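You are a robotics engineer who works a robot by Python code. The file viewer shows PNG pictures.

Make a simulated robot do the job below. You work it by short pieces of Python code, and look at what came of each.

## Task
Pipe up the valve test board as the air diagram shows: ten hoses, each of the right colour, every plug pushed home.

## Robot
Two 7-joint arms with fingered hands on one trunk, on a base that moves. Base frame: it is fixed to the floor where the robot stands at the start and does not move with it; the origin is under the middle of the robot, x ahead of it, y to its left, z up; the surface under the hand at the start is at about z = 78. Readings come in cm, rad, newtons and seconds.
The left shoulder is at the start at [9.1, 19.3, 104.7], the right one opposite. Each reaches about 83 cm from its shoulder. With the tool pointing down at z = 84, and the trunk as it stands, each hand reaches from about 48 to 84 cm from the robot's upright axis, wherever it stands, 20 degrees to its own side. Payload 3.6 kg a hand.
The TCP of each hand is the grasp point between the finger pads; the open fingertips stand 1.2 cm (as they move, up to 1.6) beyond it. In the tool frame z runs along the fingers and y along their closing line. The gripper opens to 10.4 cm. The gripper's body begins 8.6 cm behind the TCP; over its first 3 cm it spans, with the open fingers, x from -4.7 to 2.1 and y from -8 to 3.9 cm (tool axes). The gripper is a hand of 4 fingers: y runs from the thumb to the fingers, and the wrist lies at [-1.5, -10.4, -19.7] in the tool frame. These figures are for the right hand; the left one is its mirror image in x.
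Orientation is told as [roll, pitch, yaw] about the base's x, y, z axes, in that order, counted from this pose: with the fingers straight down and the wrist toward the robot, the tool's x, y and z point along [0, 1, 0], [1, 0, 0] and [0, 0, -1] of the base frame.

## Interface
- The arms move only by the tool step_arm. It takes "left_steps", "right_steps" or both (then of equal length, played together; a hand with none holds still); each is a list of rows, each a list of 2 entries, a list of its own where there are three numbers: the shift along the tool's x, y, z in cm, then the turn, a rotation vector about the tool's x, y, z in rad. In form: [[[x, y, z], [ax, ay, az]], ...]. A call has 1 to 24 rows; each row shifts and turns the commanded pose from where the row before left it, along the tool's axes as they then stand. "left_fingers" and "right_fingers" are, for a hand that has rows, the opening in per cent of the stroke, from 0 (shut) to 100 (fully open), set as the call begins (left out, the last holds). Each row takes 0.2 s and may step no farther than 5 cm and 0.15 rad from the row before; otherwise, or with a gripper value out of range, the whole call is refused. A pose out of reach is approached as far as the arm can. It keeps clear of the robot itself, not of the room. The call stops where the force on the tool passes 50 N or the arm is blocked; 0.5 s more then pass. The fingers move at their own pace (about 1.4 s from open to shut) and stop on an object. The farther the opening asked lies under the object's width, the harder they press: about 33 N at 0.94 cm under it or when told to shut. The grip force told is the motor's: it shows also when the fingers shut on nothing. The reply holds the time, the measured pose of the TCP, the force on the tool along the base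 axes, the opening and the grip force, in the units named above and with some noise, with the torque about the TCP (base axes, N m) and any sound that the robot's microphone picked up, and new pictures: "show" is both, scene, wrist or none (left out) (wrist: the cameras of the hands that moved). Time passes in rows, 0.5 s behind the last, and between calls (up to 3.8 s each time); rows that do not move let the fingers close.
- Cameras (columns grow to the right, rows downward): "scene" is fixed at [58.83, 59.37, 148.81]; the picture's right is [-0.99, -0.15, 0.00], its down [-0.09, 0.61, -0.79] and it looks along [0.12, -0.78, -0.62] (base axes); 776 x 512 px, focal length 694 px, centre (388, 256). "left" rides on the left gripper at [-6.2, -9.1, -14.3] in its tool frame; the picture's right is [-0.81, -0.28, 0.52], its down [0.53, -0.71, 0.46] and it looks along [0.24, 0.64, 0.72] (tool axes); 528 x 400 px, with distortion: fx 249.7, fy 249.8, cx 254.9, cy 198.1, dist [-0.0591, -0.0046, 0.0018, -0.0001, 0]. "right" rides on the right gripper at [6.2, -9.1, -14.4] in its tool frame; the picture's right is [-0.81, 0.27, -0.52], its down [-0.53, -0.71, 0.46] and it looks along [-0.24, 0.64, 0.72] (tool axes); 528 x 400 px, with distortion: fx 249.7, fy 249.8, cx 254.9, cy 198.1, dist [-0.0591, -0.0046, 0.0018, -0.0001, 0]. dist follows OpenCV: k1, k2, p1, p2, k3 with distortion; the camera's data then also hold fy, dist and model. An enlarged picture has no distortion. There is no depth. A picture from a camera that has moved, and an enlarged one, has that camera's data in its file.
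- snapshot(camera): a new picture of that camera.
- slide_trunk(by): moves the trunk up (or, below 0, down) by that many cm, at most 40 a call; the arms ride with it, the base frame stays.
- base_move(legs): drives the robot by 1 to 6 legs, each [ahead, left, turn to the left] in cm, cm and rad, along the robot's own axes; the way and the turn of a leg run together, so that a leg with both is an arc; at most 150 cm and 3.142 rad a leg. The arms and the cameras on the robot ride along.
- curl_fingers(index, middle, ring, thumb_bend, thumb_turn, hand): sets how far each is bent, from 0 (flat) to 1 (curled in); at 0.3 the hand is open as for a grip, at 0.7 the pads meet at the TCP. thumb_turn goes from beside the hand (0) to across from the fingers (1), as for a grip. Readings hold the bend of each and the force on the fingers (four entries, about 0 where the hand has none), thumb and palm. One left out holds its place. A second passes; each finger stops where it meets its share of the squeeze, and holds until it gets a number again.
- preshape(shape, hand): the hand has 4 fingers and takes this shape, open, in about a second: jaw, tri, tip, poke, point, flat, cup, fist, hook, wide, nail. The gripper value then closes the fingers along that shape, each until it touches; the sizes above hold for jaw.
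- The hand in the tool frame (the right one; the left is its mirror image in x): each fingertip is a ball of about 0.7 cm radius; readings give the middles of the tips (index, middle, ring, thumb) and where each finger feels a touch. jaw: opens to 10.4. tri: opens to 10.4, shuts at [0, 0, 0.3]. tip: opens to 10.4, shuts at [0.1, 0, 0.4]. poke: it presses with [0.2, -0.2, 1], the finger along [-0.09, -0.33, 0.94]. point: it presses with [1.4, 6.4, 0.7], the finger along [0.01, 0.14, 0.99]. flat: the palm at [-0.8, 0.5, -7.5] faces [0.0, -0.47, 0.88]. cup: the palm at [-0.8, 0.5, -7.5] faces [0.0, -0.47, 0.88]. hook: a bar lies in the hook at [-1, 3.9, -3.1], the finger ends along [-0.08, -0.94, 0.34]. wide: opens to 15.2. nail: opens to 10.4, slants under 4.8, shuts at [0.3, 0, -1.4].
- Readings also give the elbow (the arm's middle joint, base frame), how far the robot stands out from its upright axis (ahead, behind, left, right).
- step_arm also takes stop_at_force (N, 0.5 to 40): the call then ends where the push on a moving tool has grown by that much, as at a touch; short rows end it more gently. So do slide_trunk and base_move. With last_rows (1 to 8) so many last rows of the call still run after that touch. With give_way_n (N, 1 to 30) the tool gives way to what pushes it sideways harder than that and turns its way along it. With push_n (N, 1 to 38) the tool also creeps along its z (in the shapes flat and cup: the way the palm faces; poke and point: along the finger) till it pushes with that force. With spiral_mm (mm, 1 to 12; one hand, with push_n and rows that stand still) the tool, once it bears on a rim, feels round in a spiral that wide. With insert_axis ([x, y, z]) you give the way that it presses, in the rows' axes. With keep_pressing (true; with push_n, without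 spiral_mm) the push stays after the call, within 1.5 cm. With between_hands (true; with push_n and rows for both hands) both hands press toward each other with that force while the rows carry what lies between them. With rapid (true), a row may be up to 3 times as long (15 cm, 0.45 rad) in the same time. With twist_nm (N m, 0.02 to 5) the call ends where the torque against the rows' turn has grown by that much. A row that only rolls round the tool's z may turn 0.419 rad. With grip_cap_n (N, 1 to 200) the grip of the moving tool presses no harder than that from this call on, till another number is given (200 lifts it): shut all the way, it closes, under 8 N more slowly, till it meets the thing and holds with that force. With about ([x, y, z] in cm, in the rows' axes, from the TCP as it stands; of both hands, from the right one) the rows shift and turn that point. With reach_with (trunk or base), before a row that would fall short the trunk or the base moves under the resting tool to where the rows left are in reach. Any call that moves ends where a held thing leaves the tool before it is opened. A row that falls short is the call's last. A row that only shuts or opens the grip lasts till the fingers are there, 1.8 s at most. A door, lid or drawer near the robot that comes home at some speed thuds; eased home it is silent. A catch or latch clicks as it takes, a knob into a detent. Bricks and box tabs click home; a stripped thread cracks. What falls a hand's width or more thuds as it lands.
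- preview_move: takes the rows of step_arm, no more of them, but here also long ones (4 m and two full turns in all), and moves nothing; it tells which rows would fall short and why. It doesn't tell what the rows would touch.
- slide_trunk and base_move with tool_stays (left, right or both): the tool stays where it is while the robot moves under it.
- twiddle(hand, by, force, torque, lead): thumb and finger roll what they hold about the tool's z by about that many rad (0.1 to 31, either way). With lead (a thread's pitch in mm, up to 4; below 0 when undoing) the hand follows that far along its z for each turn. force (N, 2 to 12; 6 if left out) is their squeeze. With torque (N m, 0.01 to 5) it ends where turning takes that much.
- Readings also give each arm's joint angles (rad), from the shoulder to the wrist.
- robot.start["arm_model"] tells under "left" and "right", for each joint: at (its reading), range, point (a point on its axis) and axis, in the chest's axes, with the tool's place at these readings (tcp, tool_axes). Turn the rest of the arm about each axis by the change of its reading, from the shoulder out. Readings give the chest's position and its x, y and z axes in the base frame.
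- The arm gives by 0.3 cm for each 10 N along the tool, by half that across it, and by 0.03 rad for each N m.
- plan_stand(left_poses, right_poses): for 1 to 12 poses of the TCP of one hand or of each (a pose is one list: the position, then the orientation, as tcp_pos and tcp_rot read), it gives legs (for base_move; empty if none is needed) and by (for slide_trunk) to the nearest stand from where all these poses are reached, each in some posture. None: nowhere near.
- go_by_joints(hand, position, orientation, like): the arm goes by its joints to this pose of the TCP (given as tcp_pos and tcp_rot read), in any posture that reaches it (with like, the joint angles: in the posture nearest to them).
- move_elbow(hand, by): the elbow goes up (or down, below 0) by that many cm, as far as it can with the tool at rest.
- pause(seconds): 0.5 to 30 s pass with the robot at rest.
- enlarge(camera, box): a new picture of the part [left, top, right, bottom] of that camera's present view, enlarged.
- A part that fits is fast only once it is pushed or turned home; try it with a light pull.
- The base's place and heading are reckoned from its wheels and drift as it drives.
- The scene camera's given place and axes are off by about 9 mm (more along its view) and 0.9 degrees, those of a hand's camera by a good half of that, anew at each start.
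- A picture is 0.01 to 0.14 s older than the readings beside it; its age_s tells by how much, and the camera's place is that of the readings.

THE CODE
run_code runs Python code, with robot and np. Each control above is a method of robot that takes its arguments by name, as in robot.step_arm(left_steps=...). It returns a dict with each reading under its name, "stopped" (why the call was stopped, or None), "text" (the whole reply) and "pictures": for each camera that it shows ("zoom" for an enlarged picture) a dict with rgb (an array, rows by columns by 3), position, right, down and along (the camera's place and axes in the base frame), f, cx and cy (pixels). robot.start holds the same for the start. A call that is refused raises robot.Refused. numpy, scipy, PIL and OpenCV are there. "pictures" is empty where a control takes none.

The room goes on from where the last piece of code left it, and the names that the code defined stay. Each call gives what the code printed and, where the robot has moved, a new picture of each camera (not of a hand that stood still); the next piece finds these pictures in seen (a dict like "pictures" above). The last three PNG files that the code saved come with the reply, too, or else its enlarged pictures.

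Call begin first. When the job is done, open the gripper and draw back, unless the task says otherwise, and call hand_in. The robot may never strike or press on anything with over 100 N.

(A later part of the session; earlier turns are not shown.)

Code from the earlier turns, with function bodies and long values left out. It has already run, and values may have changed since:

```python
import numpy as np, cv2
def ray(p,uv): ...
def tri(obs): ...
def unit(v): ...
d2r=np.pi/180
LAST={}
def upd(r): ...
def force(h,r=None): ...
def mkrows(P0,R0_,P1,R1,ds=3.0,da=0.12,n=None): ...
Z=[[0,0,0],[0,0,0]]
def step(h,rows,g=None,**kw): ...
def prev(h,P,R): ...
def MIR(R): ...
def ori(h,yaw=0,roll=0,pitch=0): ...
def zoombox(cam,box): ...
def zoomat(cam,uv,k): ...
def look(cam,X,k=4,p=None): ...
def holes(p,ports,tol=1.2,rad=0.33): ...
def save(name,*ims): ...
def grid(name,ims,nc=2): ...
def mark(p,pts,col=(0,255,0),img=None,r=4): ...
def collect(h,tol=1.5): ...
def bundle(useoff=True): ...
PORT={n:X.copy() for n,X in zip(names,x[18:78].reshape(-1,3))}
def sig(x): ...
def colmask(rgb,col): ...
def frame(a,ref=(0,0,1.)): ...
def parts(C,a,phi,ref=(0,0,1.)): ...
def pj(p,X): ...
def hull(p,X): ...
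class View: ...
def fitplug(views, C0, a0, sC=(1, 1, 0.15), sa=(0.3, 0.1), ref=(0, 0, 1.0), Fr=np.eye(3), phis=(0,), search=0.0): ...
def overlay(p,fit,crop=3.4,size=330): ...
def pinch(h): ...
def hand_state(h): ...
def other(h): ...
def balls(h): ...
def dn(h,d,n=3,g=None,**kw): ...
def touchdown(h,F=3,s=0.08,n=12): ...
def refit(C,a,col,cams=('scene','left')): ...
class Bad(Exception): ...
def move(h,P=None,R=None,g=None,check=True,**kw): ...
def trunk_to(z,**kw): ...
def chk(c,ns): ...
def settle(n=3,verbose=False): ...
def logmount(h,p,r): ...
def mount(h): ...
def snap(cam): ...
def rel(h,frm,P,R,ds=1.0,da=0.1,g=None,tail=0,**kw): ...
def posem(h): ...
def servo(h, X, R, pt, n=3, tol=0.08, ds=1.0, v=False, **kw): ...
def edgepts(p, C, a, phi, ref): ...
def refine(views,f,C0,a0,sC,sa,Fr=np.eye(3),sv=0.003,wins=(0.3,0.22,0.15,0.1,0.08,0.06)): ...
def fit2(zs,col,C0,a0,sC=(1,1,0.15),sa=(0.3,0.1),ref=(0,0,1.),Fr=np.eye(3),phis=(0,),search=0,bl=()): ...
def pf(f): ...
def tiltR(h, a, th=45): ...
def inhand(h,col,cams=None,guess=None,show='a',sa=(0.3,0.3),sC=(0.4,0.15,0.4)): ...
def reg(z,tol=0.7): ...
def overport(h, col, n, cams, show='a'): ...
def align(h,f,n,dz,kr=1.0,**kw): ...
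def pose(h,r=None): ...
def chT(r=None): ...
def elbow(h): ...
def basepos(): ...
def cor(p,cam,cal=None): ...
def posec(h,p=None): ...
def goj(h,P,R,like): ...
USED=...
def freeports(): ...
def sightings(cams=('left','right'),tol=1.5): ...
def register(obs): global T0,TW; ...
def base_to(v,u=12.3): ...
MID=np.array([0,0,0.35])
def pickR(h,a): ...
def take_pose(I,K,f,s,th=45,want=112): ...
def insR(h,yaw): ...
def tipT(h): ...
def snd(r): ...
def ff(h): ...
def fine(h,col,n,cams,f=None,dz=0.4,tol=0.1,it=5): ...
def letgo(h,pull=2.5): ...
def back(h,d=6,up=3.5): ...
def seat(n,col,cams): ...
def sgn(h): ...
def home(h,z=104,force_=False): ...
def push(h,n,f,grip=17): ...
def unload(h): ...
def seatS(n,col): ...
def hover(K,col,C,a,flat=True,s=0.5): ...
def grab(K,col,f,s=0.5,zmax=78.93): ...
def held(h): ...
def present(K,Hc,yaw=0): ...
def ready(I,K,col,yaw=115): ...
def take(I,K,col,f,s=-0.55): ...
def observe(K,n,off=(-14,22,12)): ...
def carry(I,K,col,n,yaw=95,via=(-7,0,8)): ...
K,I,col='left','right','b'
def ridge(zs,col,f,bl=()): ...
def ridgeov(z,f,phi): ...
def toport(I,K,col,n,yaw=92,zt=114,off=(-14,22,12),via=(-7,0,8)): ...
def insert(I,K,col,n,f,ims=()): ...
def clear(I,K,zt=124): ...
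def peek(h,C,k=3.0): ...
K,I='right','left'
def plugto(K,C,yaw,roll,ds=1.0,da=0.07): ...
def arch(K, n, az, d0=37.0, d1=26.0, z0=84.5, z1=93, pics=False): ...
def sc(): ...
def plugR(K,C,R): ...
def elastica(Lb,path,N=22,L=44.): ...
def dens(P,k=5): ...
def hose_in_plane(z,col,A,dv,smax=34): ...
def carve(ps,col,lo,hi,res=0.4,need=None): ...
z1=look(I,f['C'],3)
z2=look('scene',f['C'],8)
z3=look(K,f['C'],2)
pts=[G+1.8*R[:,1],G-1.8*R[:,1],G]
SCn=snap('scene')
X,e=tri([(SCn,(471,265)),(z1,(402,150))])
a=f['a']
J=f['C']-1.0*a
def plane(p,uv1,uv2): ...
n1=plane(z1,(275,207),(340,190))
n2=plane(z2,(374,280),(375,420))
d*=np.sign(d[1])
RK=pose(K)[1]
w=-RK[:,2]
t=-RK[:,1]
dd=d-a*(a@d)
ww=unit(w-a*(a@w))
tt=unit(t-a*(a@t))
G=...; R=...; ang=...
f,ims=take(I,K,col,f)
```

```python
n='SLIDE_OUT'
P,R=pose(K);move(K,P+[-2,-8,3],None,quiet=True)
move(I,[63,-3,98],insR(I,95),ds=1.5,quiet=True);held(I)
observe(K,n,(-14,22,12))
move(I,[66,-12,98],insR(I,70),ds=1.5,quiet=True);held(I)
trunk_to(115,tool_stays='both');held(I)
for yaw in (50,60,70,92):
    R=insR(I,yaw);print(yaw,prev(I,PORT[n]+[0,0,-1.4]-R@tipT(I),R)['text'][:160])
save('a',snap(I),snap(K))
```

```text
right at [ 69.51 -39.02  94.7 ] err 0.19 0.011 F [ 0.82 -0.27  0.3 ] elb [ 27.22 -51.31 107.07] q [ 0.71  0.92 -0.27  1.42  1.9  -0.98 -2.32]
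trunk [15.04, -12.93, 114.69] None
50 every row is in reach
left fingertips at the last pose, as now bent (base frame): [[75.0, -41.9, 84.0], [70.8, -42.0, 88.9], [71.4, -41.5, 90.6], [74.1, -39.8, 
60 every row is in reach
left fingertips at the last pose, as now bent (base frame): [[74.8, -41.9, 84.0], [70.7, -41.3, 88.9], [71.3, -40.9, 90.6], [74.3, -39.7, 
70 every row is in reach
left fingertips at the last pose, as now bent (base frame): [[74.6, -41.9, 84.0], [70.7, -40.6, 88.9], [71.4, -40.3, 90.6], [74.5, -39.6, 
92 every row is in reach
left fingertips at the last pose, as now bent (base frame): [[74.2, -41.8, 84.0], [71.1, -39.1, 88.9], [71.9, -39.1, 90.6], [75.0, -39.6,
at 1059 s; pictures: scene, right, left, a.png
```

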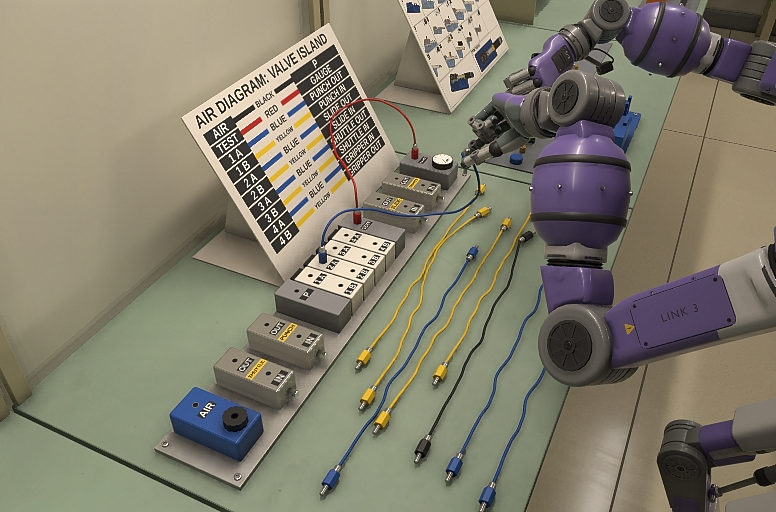

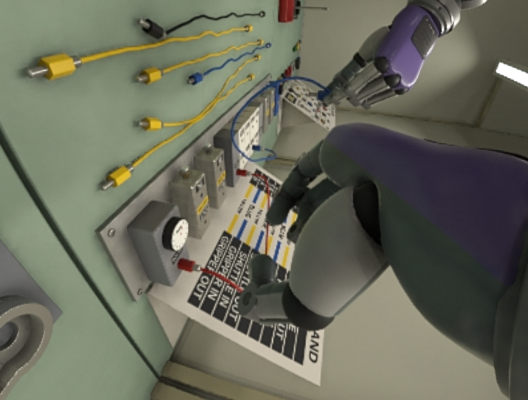

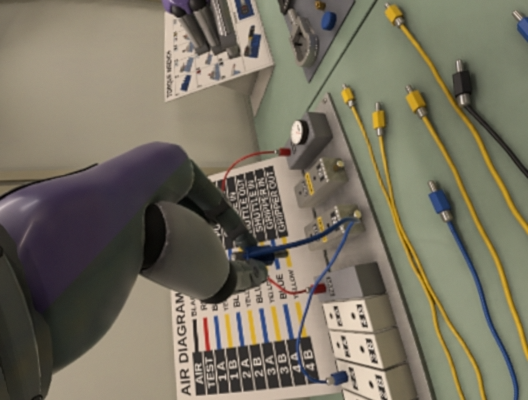

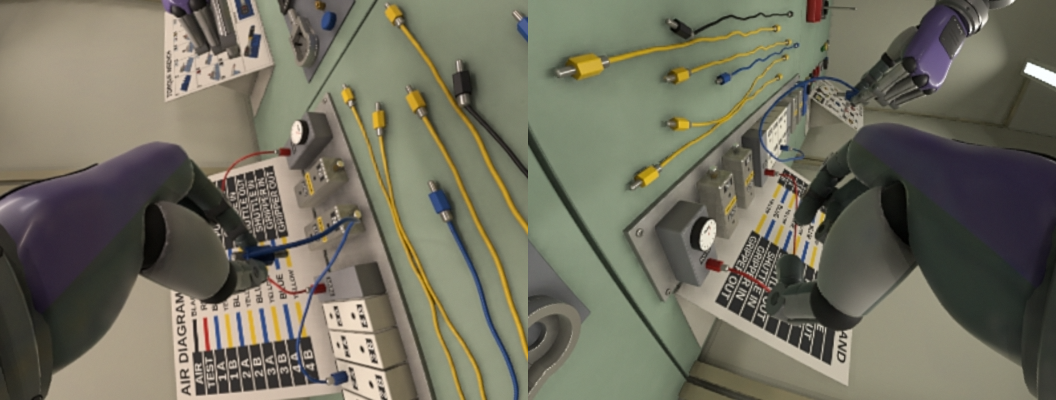

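```python
R=insR(I,62);Pt=PORT[n]
move(I,Pt+[-3,-2,13]-R@tipT(I),R,ds=1.2,quiet=True);held(I)
i1=[look('scene',Pt+[0,6,6],3),look(K,Pt+[0,0,7],1.6),snap(I)]
move(I,Pt+[0,-2,8]-R@tipT(I),R,ds=1.0,quiet=True);held(I)
i2=[look('scene',Pt+[0,6,6],3),look(K,Pt+[0,0,5],1.6),snap(I)]
grid('a',i1+i2,3)
```

```text
at 1064 s; pictures: scene, left
```

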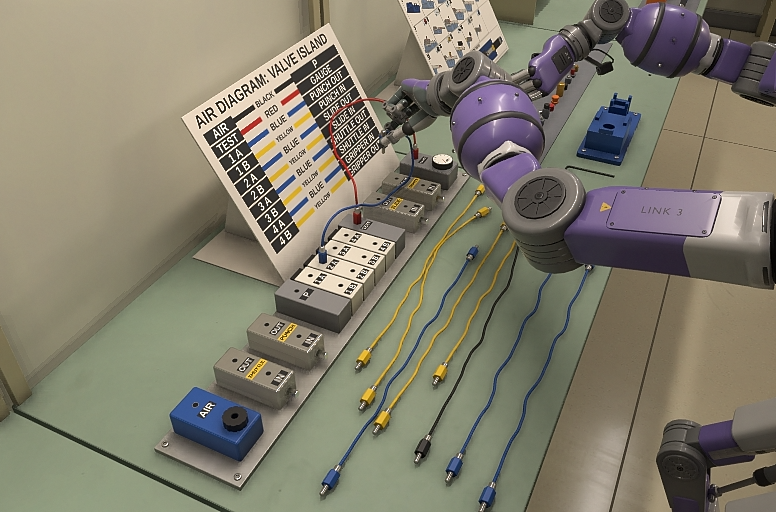

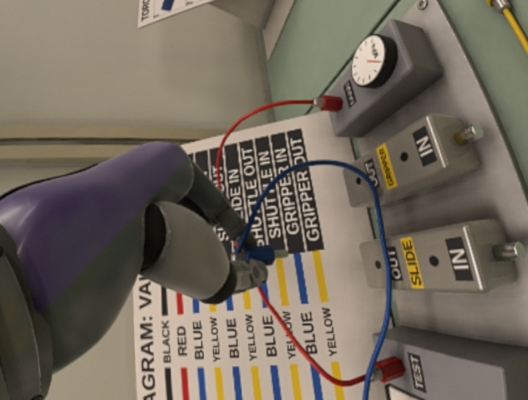

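```python
grid('a',[i1[0],i2[0],i1[1],i2[1]],2);save('b',look(I,Pt+[0,-2,10],3),look(K,Pt+[0,-2,10],4));print(ff(I))
```

```text
(6.2, 6.3)
at 1064 s; pictures: a.png, b.png
```

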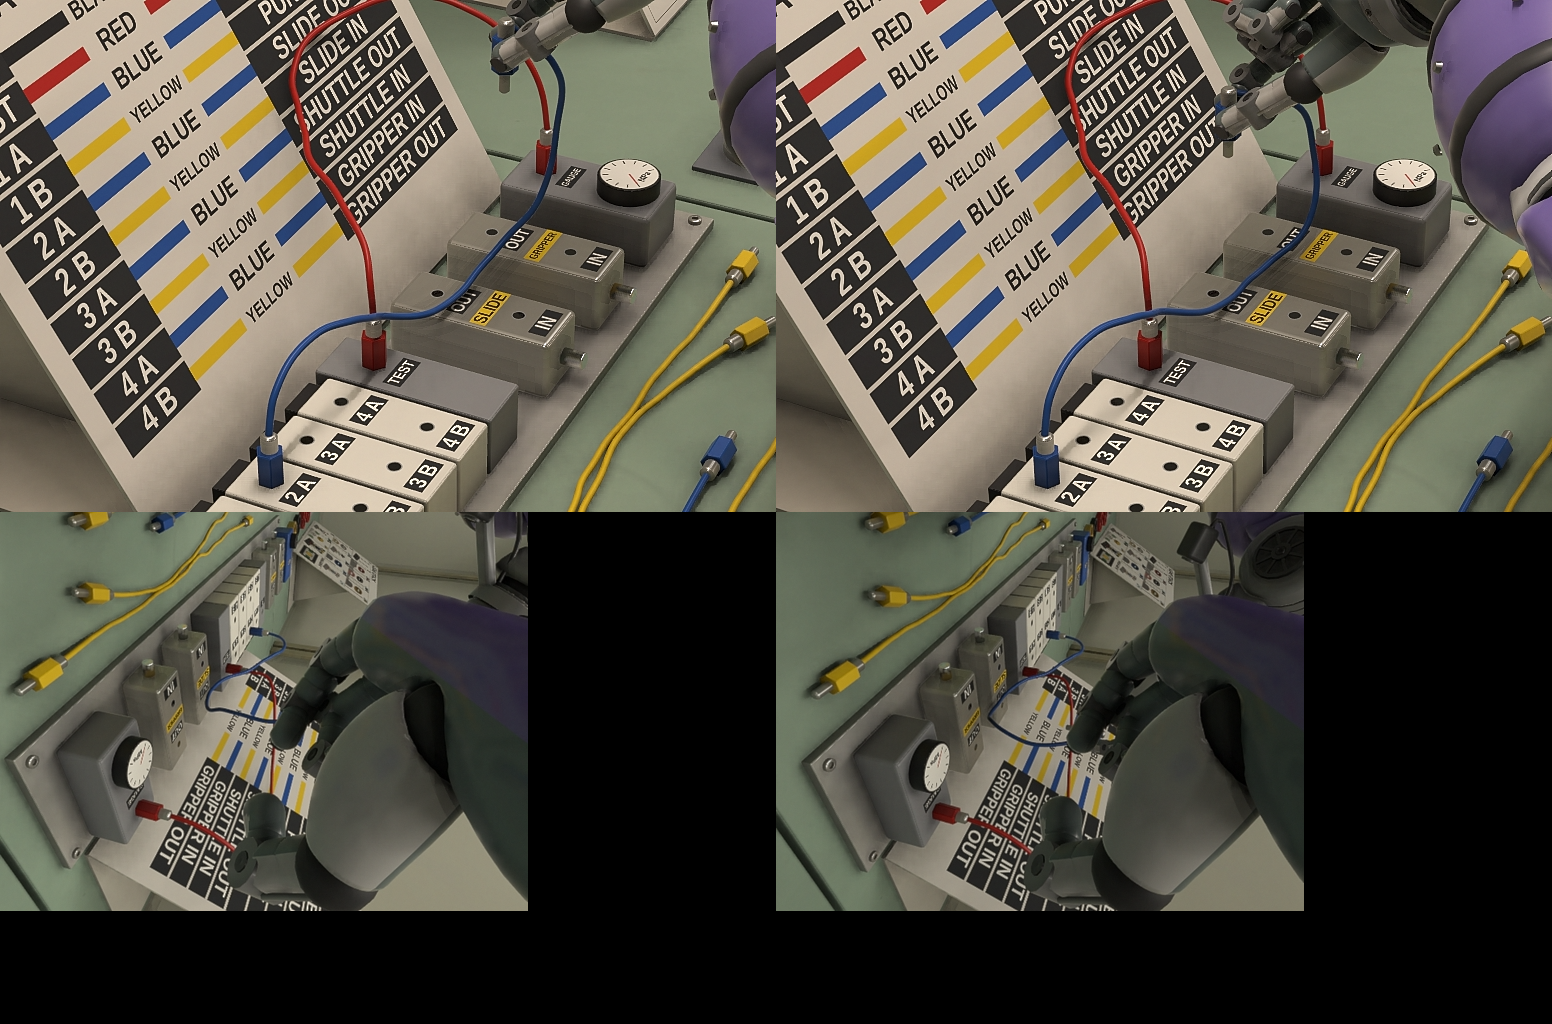

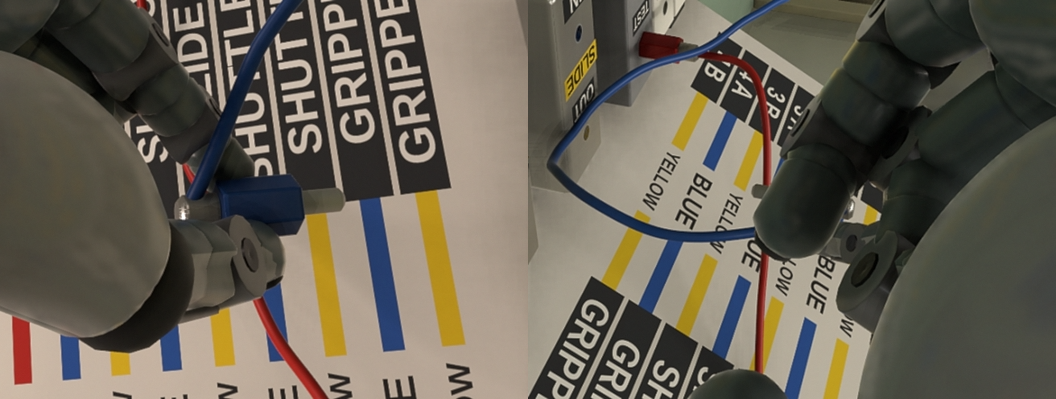

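```python
def tipto(h,X,R=None,ds=1.0,**kw):
    R=pose(h)[1] if R is None else R
    r=move(h,np.array(X,float)-R@tipT(h),R,ds=ds,quiet=True,**kw);held(h);return r
ims=[]
for d in ([1,-3,13],[5.5,-3,12],[5,-3,7]):
    tipto(I,Pt+d,R,stop_at_force=3);ims+=[cv2.resize(look('scene',Pt+[0,6,6],3)['rgb'],None,fx=.78,fy=.78,interpolation=cv2.INTER_AREA),snap(I)['rgb']];print(force(I),LAST['stopped'])
grid('a',ims,2)
```

```text
[-0.1  -0.35  0.2 ] None
[0.37 0.84 0.1 ] None
[-0.79  0.18  0.1 ] None
at 1072 s; pictures: scene, left, a.png
```

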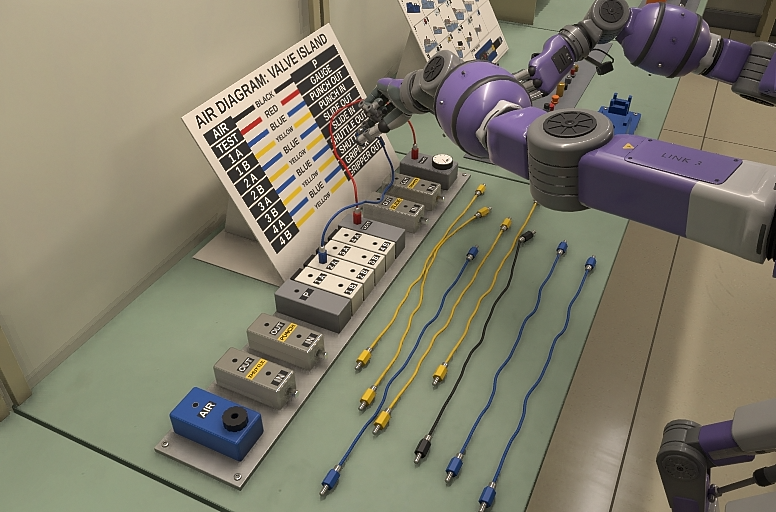

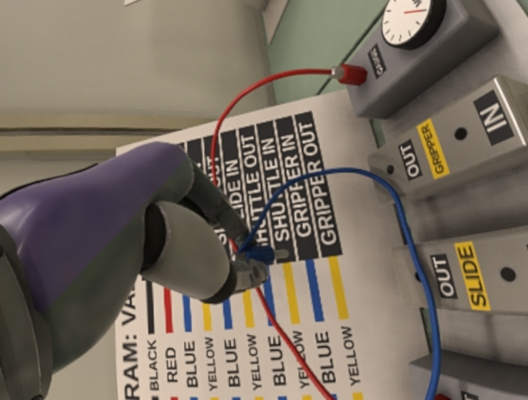

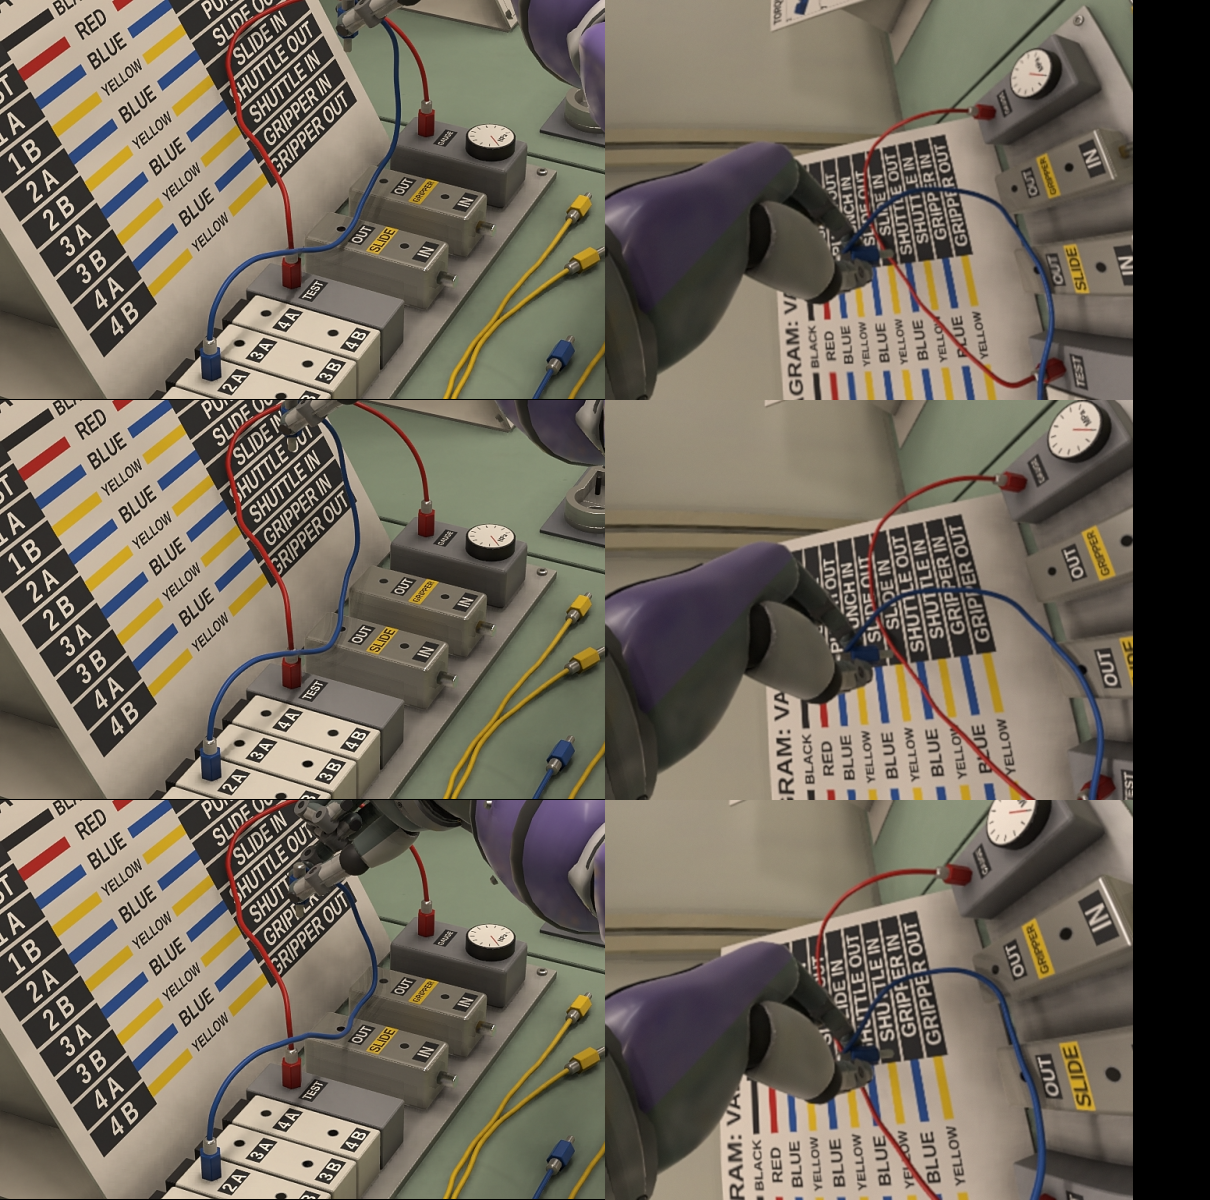

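```python
ims=[]
R=insR(I,85)
for d in ([2,-2,13],[-3.5,-1,12],[-3.5,-1,6],[0,0,3.5]):
    tipto(I,Pt+d,R,stop_at_force=3);print(force(I),LAST['stopped'])
    if d[2]<7: ims+=[cv2.resize(look('scene',Pt+[0,3,4],4)['rgb'],None,fx=.78,fy=.78,interpolation=cv2.INTER_AREA),snap(I)['rgb'],look(K,Pt+[0,0,3],3)['rgb']]
grid('a',ims,3)
```

```text
[-0.66  0.11 -0.3 ] None
[ 0.29  0.09 -0.1 ] None
[-0.13 -0.25  0.3 ] None
[-0.51 -0.05  0.1 ] None
at 1083 s; pictures: scene, left, a.png
```

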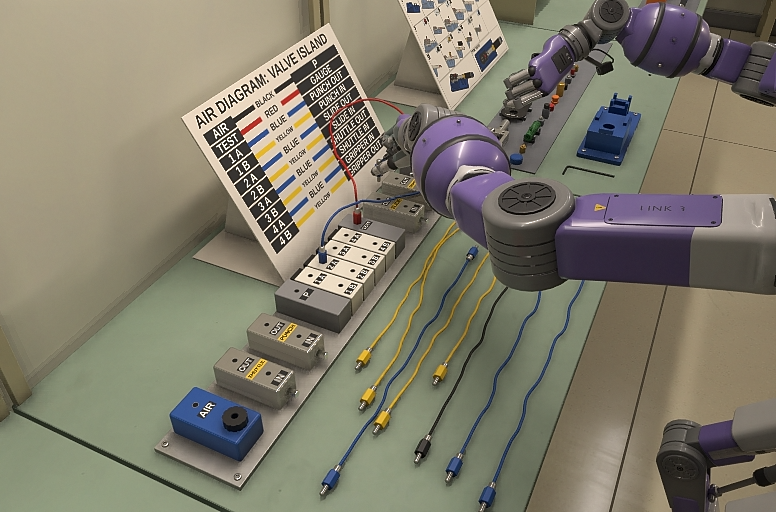

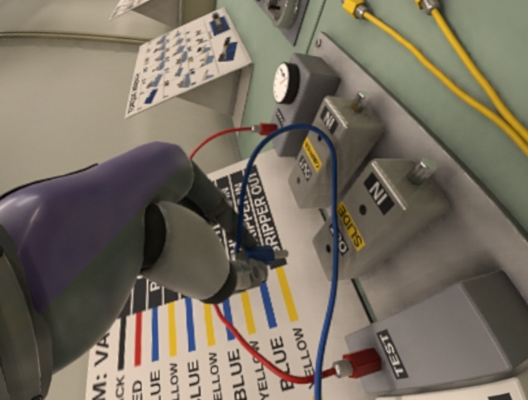

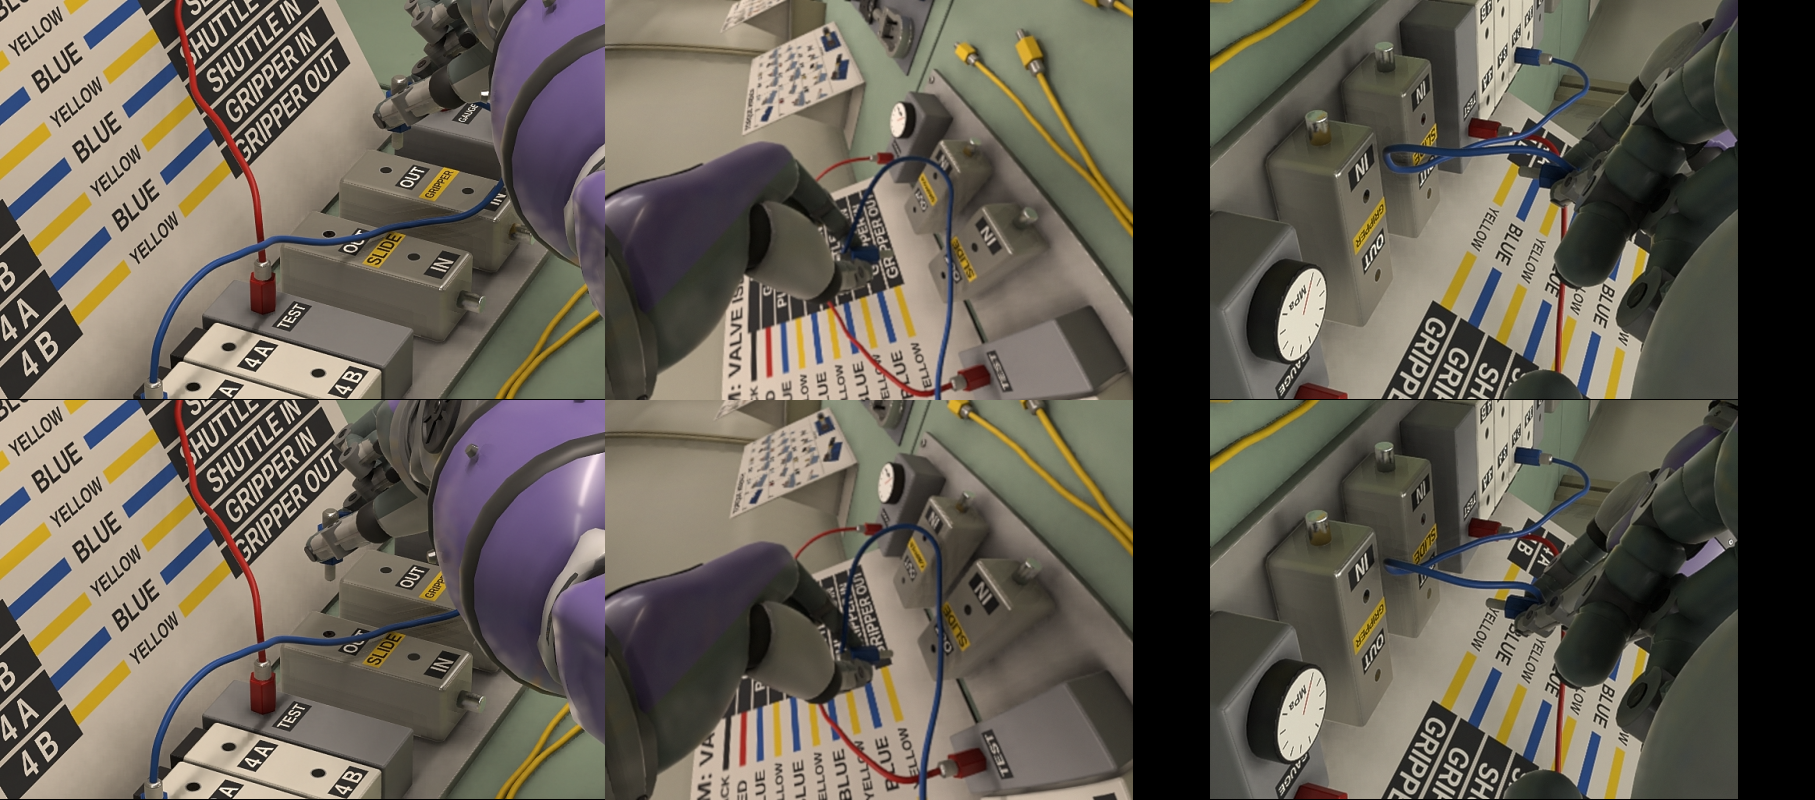

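```python
servo(I,Pt+[0,0,1.1],R,tipT(I),n=1,stop_at_force=3);held(I)
f,i1=overport(I,col,n,[I,K],None)
f,i2=fine(I,col,n,[I,K],f)
save('a',*i1,*i2);save('b',look(I,Pt+[0,0,1],3),look('scene',Pt+[0,0,1],8))
```

```text
tip-port [-0.26  0.2   1.32] a [-0.02  0.02 -1.  ] inl [43. 30.] off [0.   0.02] reg [True, True] dP [ 0.07 -0.07  0.3 ] HOLD [-0.41  0.05  0.76] [-0.72 -0.07  0.69]
tip-port [-0.1   0.03  0.42] a [ 0.03  0.01 -1.  ] inl [41. 33.] off [0.   0.06] reg [True, True] dP [0.1  0.02 0.2 ] HOLD [-0.43  0.03  0.67] [-0.69 -0.06  0.72]
tip-port [0.04 0.05 0.34] a [ 0.03  0.01 -1.  ] inl [40. 32.] off [0.   0.05] reg [True, True] dP [0.09 0.05 0.11] HOLD [-0.42  0.03  0.67] [-0.69 -0.06  0.72]
at 1085 s; pictures: scene, left, a.png, b.png
```

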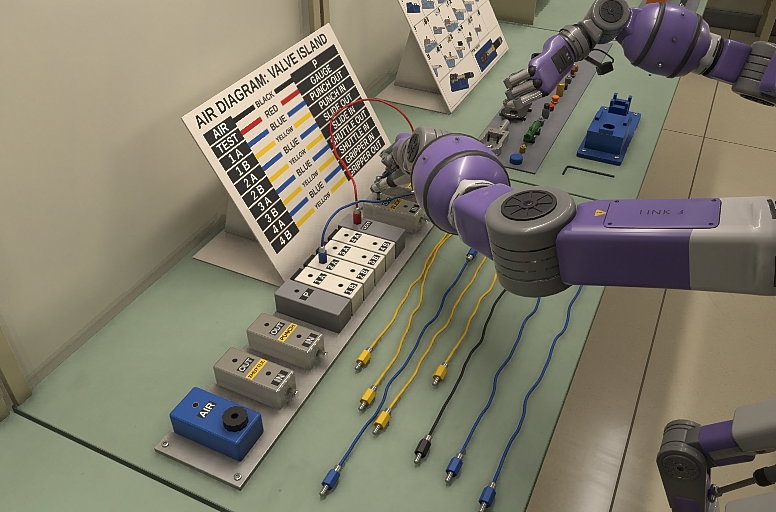

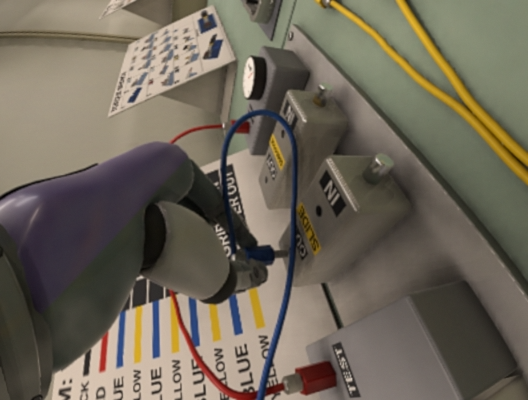

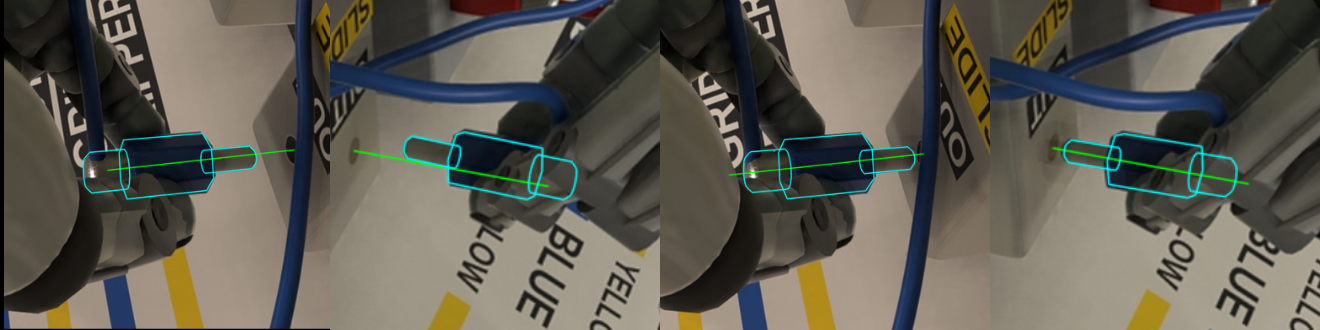

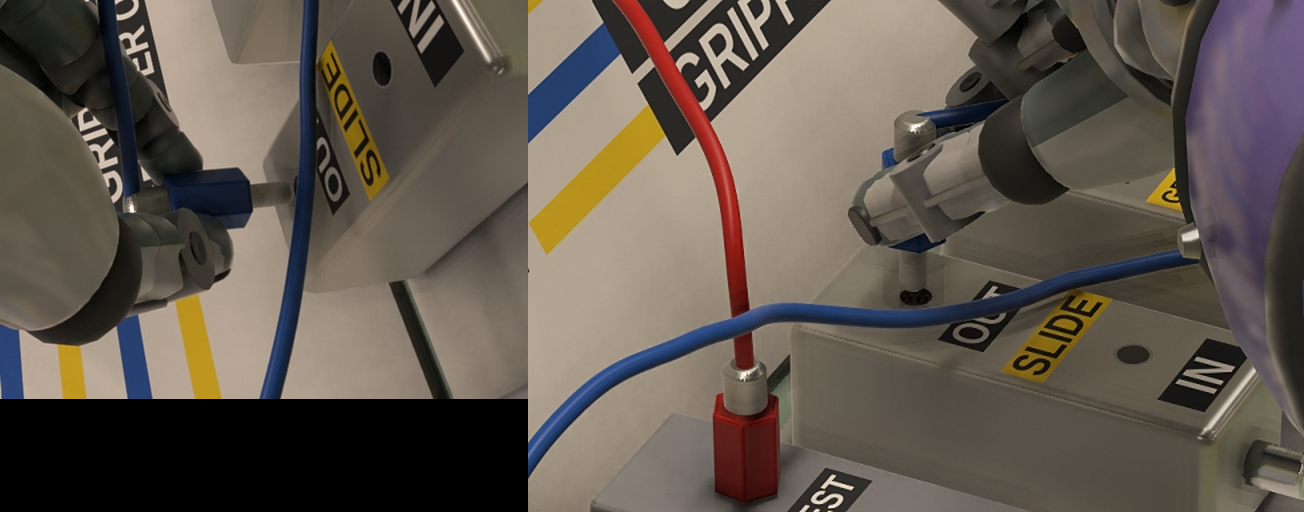

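```python
sn=push(I,n,f)
if sn:
    unload(I);back(I);USED[n]=col
    g,i3,zs=seat(n,col,[I,K]);save('a',*i3,seatS(n,col))
else: save('a',look(I,Pt,4))
```

```text
push 0.72:6.4 0.73:6.5 0.76:7.9 0.77:9.9 0.79:11.0 0.88:12.5 0.92:14.1 1.07:16.2 1.08:17.5 1.13:17.4 1.29:18.7 1.32:19.6 1.43:21.0 1.70:21.4 F [-4.71  2.77 21.45] snap 0
at 1102 s; pictures: scene, left, a.png
```

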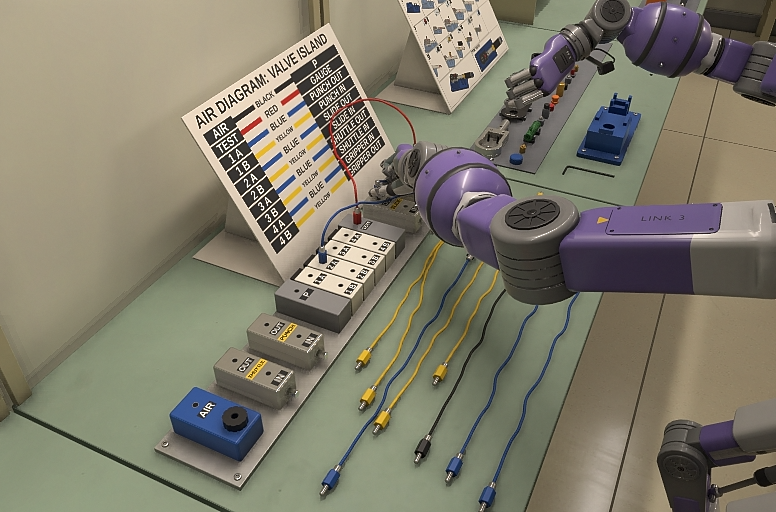

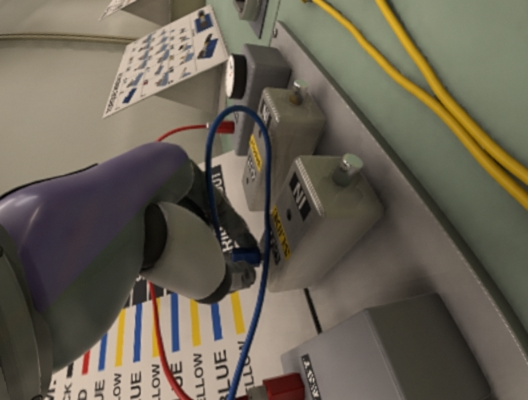

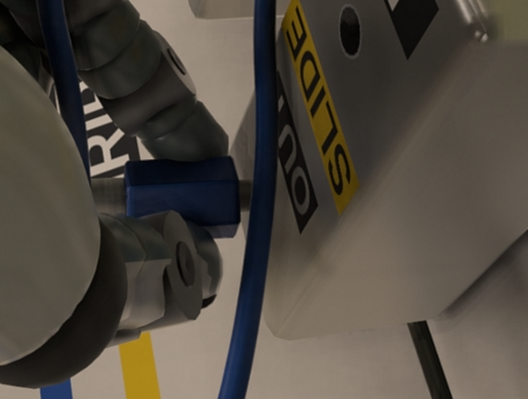

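```python
dn(I,(0,0,0.35),3);print(force(I),ff(I),LAST['left_fingertips'])
zs=[reg(look(I,Pt+[0,0,1.5],4))[0],reg(look(K,Pt+[0,0,1.5],6))[0],look('scene',Pt+[0,0,1.5],12)]
g=fit2(zs[:2],col,Pt+[0,0,1.6],(0,0,-1),sC=(.2,.2,.4),sa=(.15,.15),ref=(1.,0,0),phis=(0,.35,.7),bl=balls(I));print(g['C']-Pt,g['a'],g['inl'])
save('a',*[z['rgb'] for z in zs]);save('b',*[overlay(z,g) for z in zs])
```

```text
[-3.31  1.73 17.34] (16.7, 19.4) [[-0.15, 1.1, 0.43], [0.81, -0.21, -5.96], [2.5, -0.42, -6.51], [0.77, -0.97, 0.25]]
[ 0.05 -0.25  1.6 ] [-0.09  0.09 -0.99] [40. 19.]
at 1103 s; pictures: scene, a.png, b.png
```

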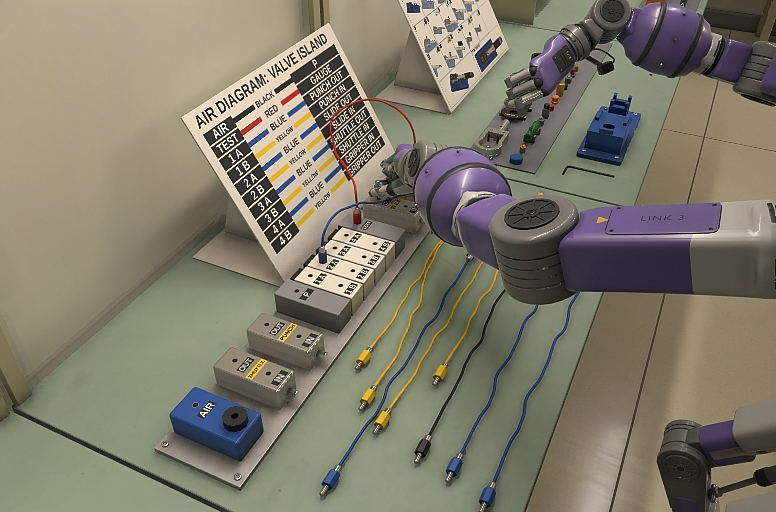

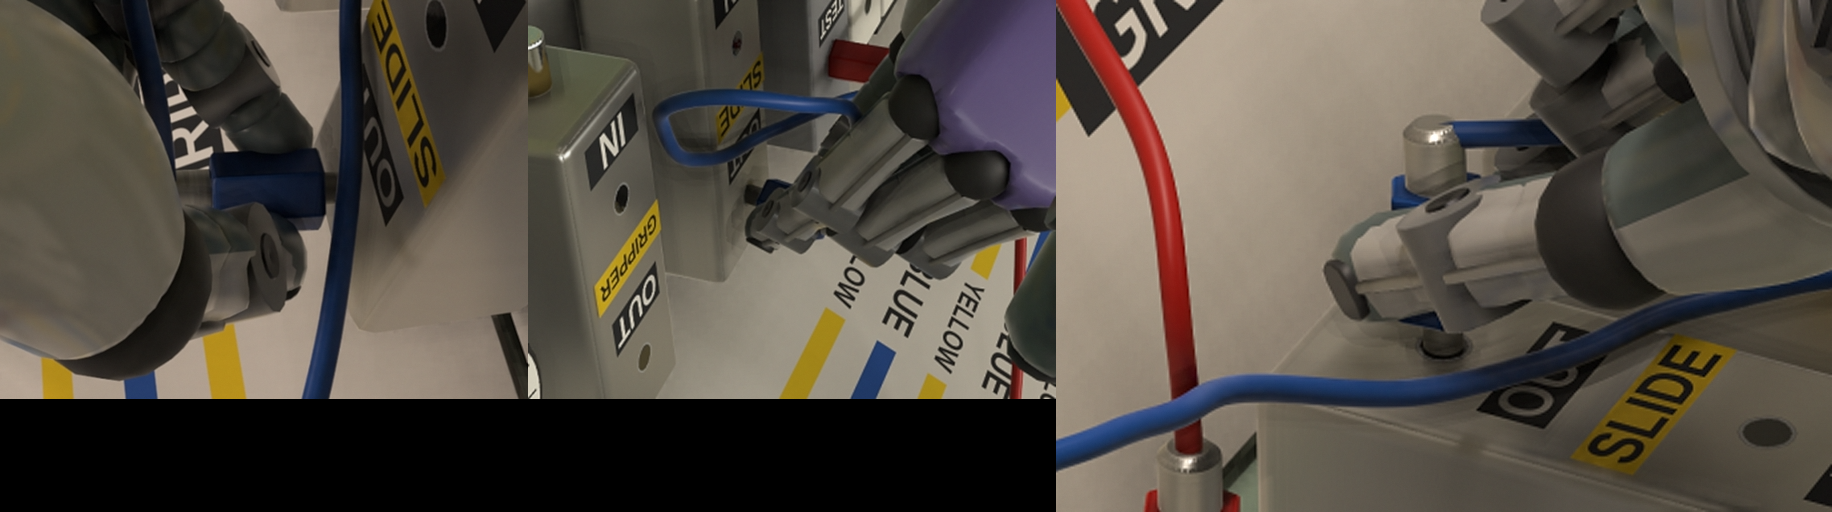

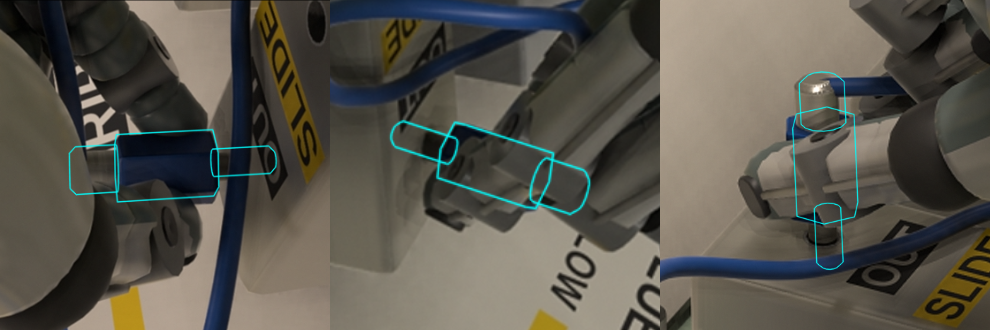

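```python
for i in range(10):
    F=force(I)
    if F[2]<4 and np.linalg.norm(F[:2])<1.2: break
    dn(I,(float(np.clip(0.03*F[0],-.12,.12)),float(np.clip(0.03*F[1],-.12,.12)),float(np.clip(0.025*(F[2]-3),0,0.3))),3);print(force(I),pinch(I)-Pt)
step(I,[Z]*3,g=17)
zs=[reg(look(I,Pt+[0,0,1.5],4))[0],reg(look(K,Pt+[0,0,1.5],6))[0],look('scene',Pt+[0,0,1.5],12)]
g=fit2(zs[:2],col,Pt+[0,0,1.6],(0,0,-1),sC=(.2,.2,.4),sa=(.15,.15),ref=(1.,0,0),phis=(0,.35,.7),bl=balls(I));print(g['C']-Pt,g['a'],g['inl'],pinch(I)-Pt)
save('a',*[z['rgb'] for z in zs]);save('b',*[overlay(z,g) for z in zs])
```

```text
[-2.24  0.5  12.44] [ 0.38 -0.01  1.49]
[-0.86 -0.7  10.37] [ 0.28 -0.06  1.48]
[ 1.33 -1.56  8.76] [-0.04 -0.12  1.42]
[ 0.35 -0.32  5.98] [-0.02 -0.14  1.46]
[-0.63  0.11  5.72] [ 0.02 -0.06  1.49]
[ 0.78 -0.66  5.  ] [-0.03 -0.08  1.52]
[-0.16  0.21  3.7 ] [0.03 0.   1.53]
[-0.03 -0.09  1.62] [ 0.    0.04 -1.  ] [36. 20.] [-0.08  0.08  1.08]
at 1111 s; pictures: scene, left, a.png, b.png
```

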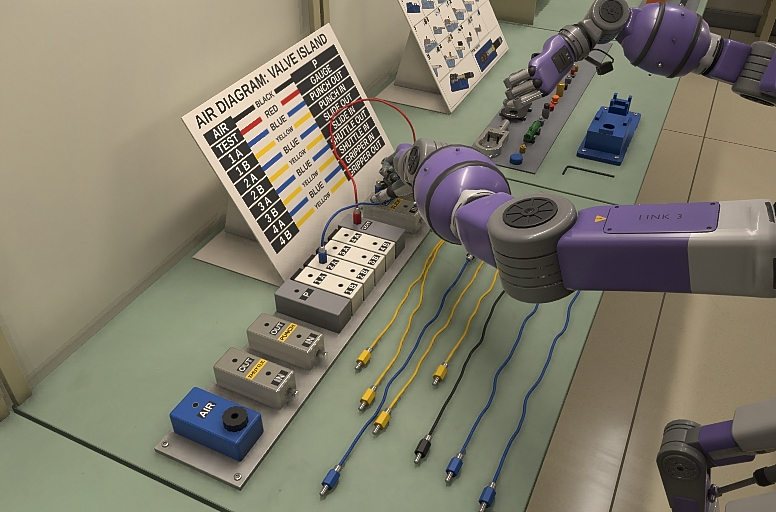

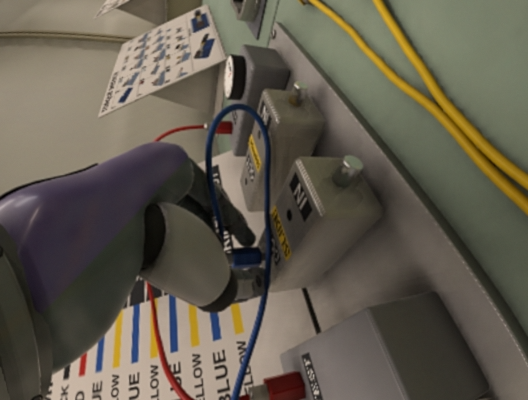

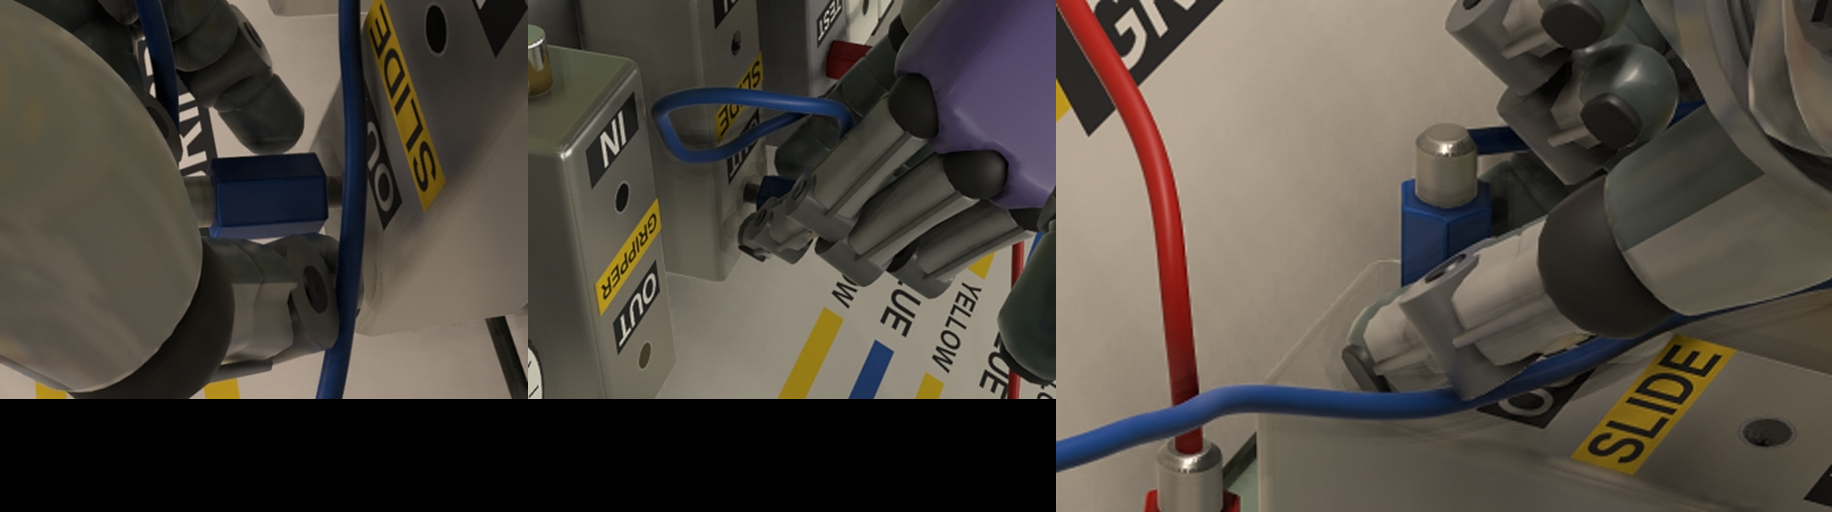

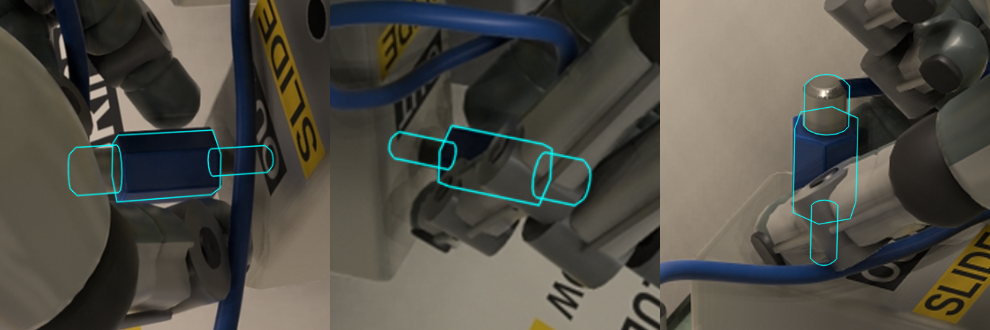

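```python
new='''
def drive(h,n,d0,grip=17,Fmax=23,tight=0):
    # pin already engaged to depth d0; push with the side force nulled
    z0=pose(h)[0][2]+d0;snapd=0;log=[];Fl=np.zeros(2)
    for i in range(40):
        s=np.clip(0.022*Fl,-.07,.07)*(np.linalg.norm(Fl)>0.7)
        r=dn(h,(s[0],s[1],-0.15 if np.linalg.norm(Fl)<2.5 else -0.04),2);F=force(h);Fl=F[:2];d=z0-pose(h)[0][2]
        log.append('%.2f:%.1f(%.0f,%.0f)%s'%(d,F[2],F[0],F[1],'*' if snd(r) else ''))
        if r['stopped']: print(log);raise Bad(r['stopped'])
        if any('snap' in s for s in snd(r)): snapd+=1
        elif snd(r): print(snd(r))
        if tight==0 and F[2]>2: step(h,[Z]*2,g=0,grip_cap_n=10);tight=1
        elif tight==1 and F[2]>5: step(h,[Z]*2,g=0,grip_cap_n=grip);tight=2
        if snapd and (F[2]>16.5 or d>1.85): break
        if F[2]>Fmax or d>2.0: break
    print('drive',' '.join(log),'snap',snapd,LAST[h+'_fingertips'][0],LAST[h+'_fingertips'][3])
    return snapd
'''
open('/workdir/lib.py','a').write(new);exec(new)
R=pose(I)[1]
dn(I,Pt+[0,0,2.15]-pinch(I),2);print(pinch(I)-Pt)
step(I,[Z]*6,g=0,grip_cap_n=5);print(ff(I),force(I),pinch(I)-Pt,LAST['left_fingertips'])
save('a',look(I,Pt+[0,0,1.5],4),look('scene',Pt+[0,0,1.5],12))
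```

```text
[ 0.01 -0.02  2.22]
(5.8, 5.7) [-0.02  0.04  0.63] [0.01 0.03 2.21] [[-0.11, 0.96, 0.46], [0.94, -0.31, -5.59], [2.48, -0.59, -6.3], [-0.03, -1.29, 0.33]]
at 1113 s; pictures: scene, left, a.png
```

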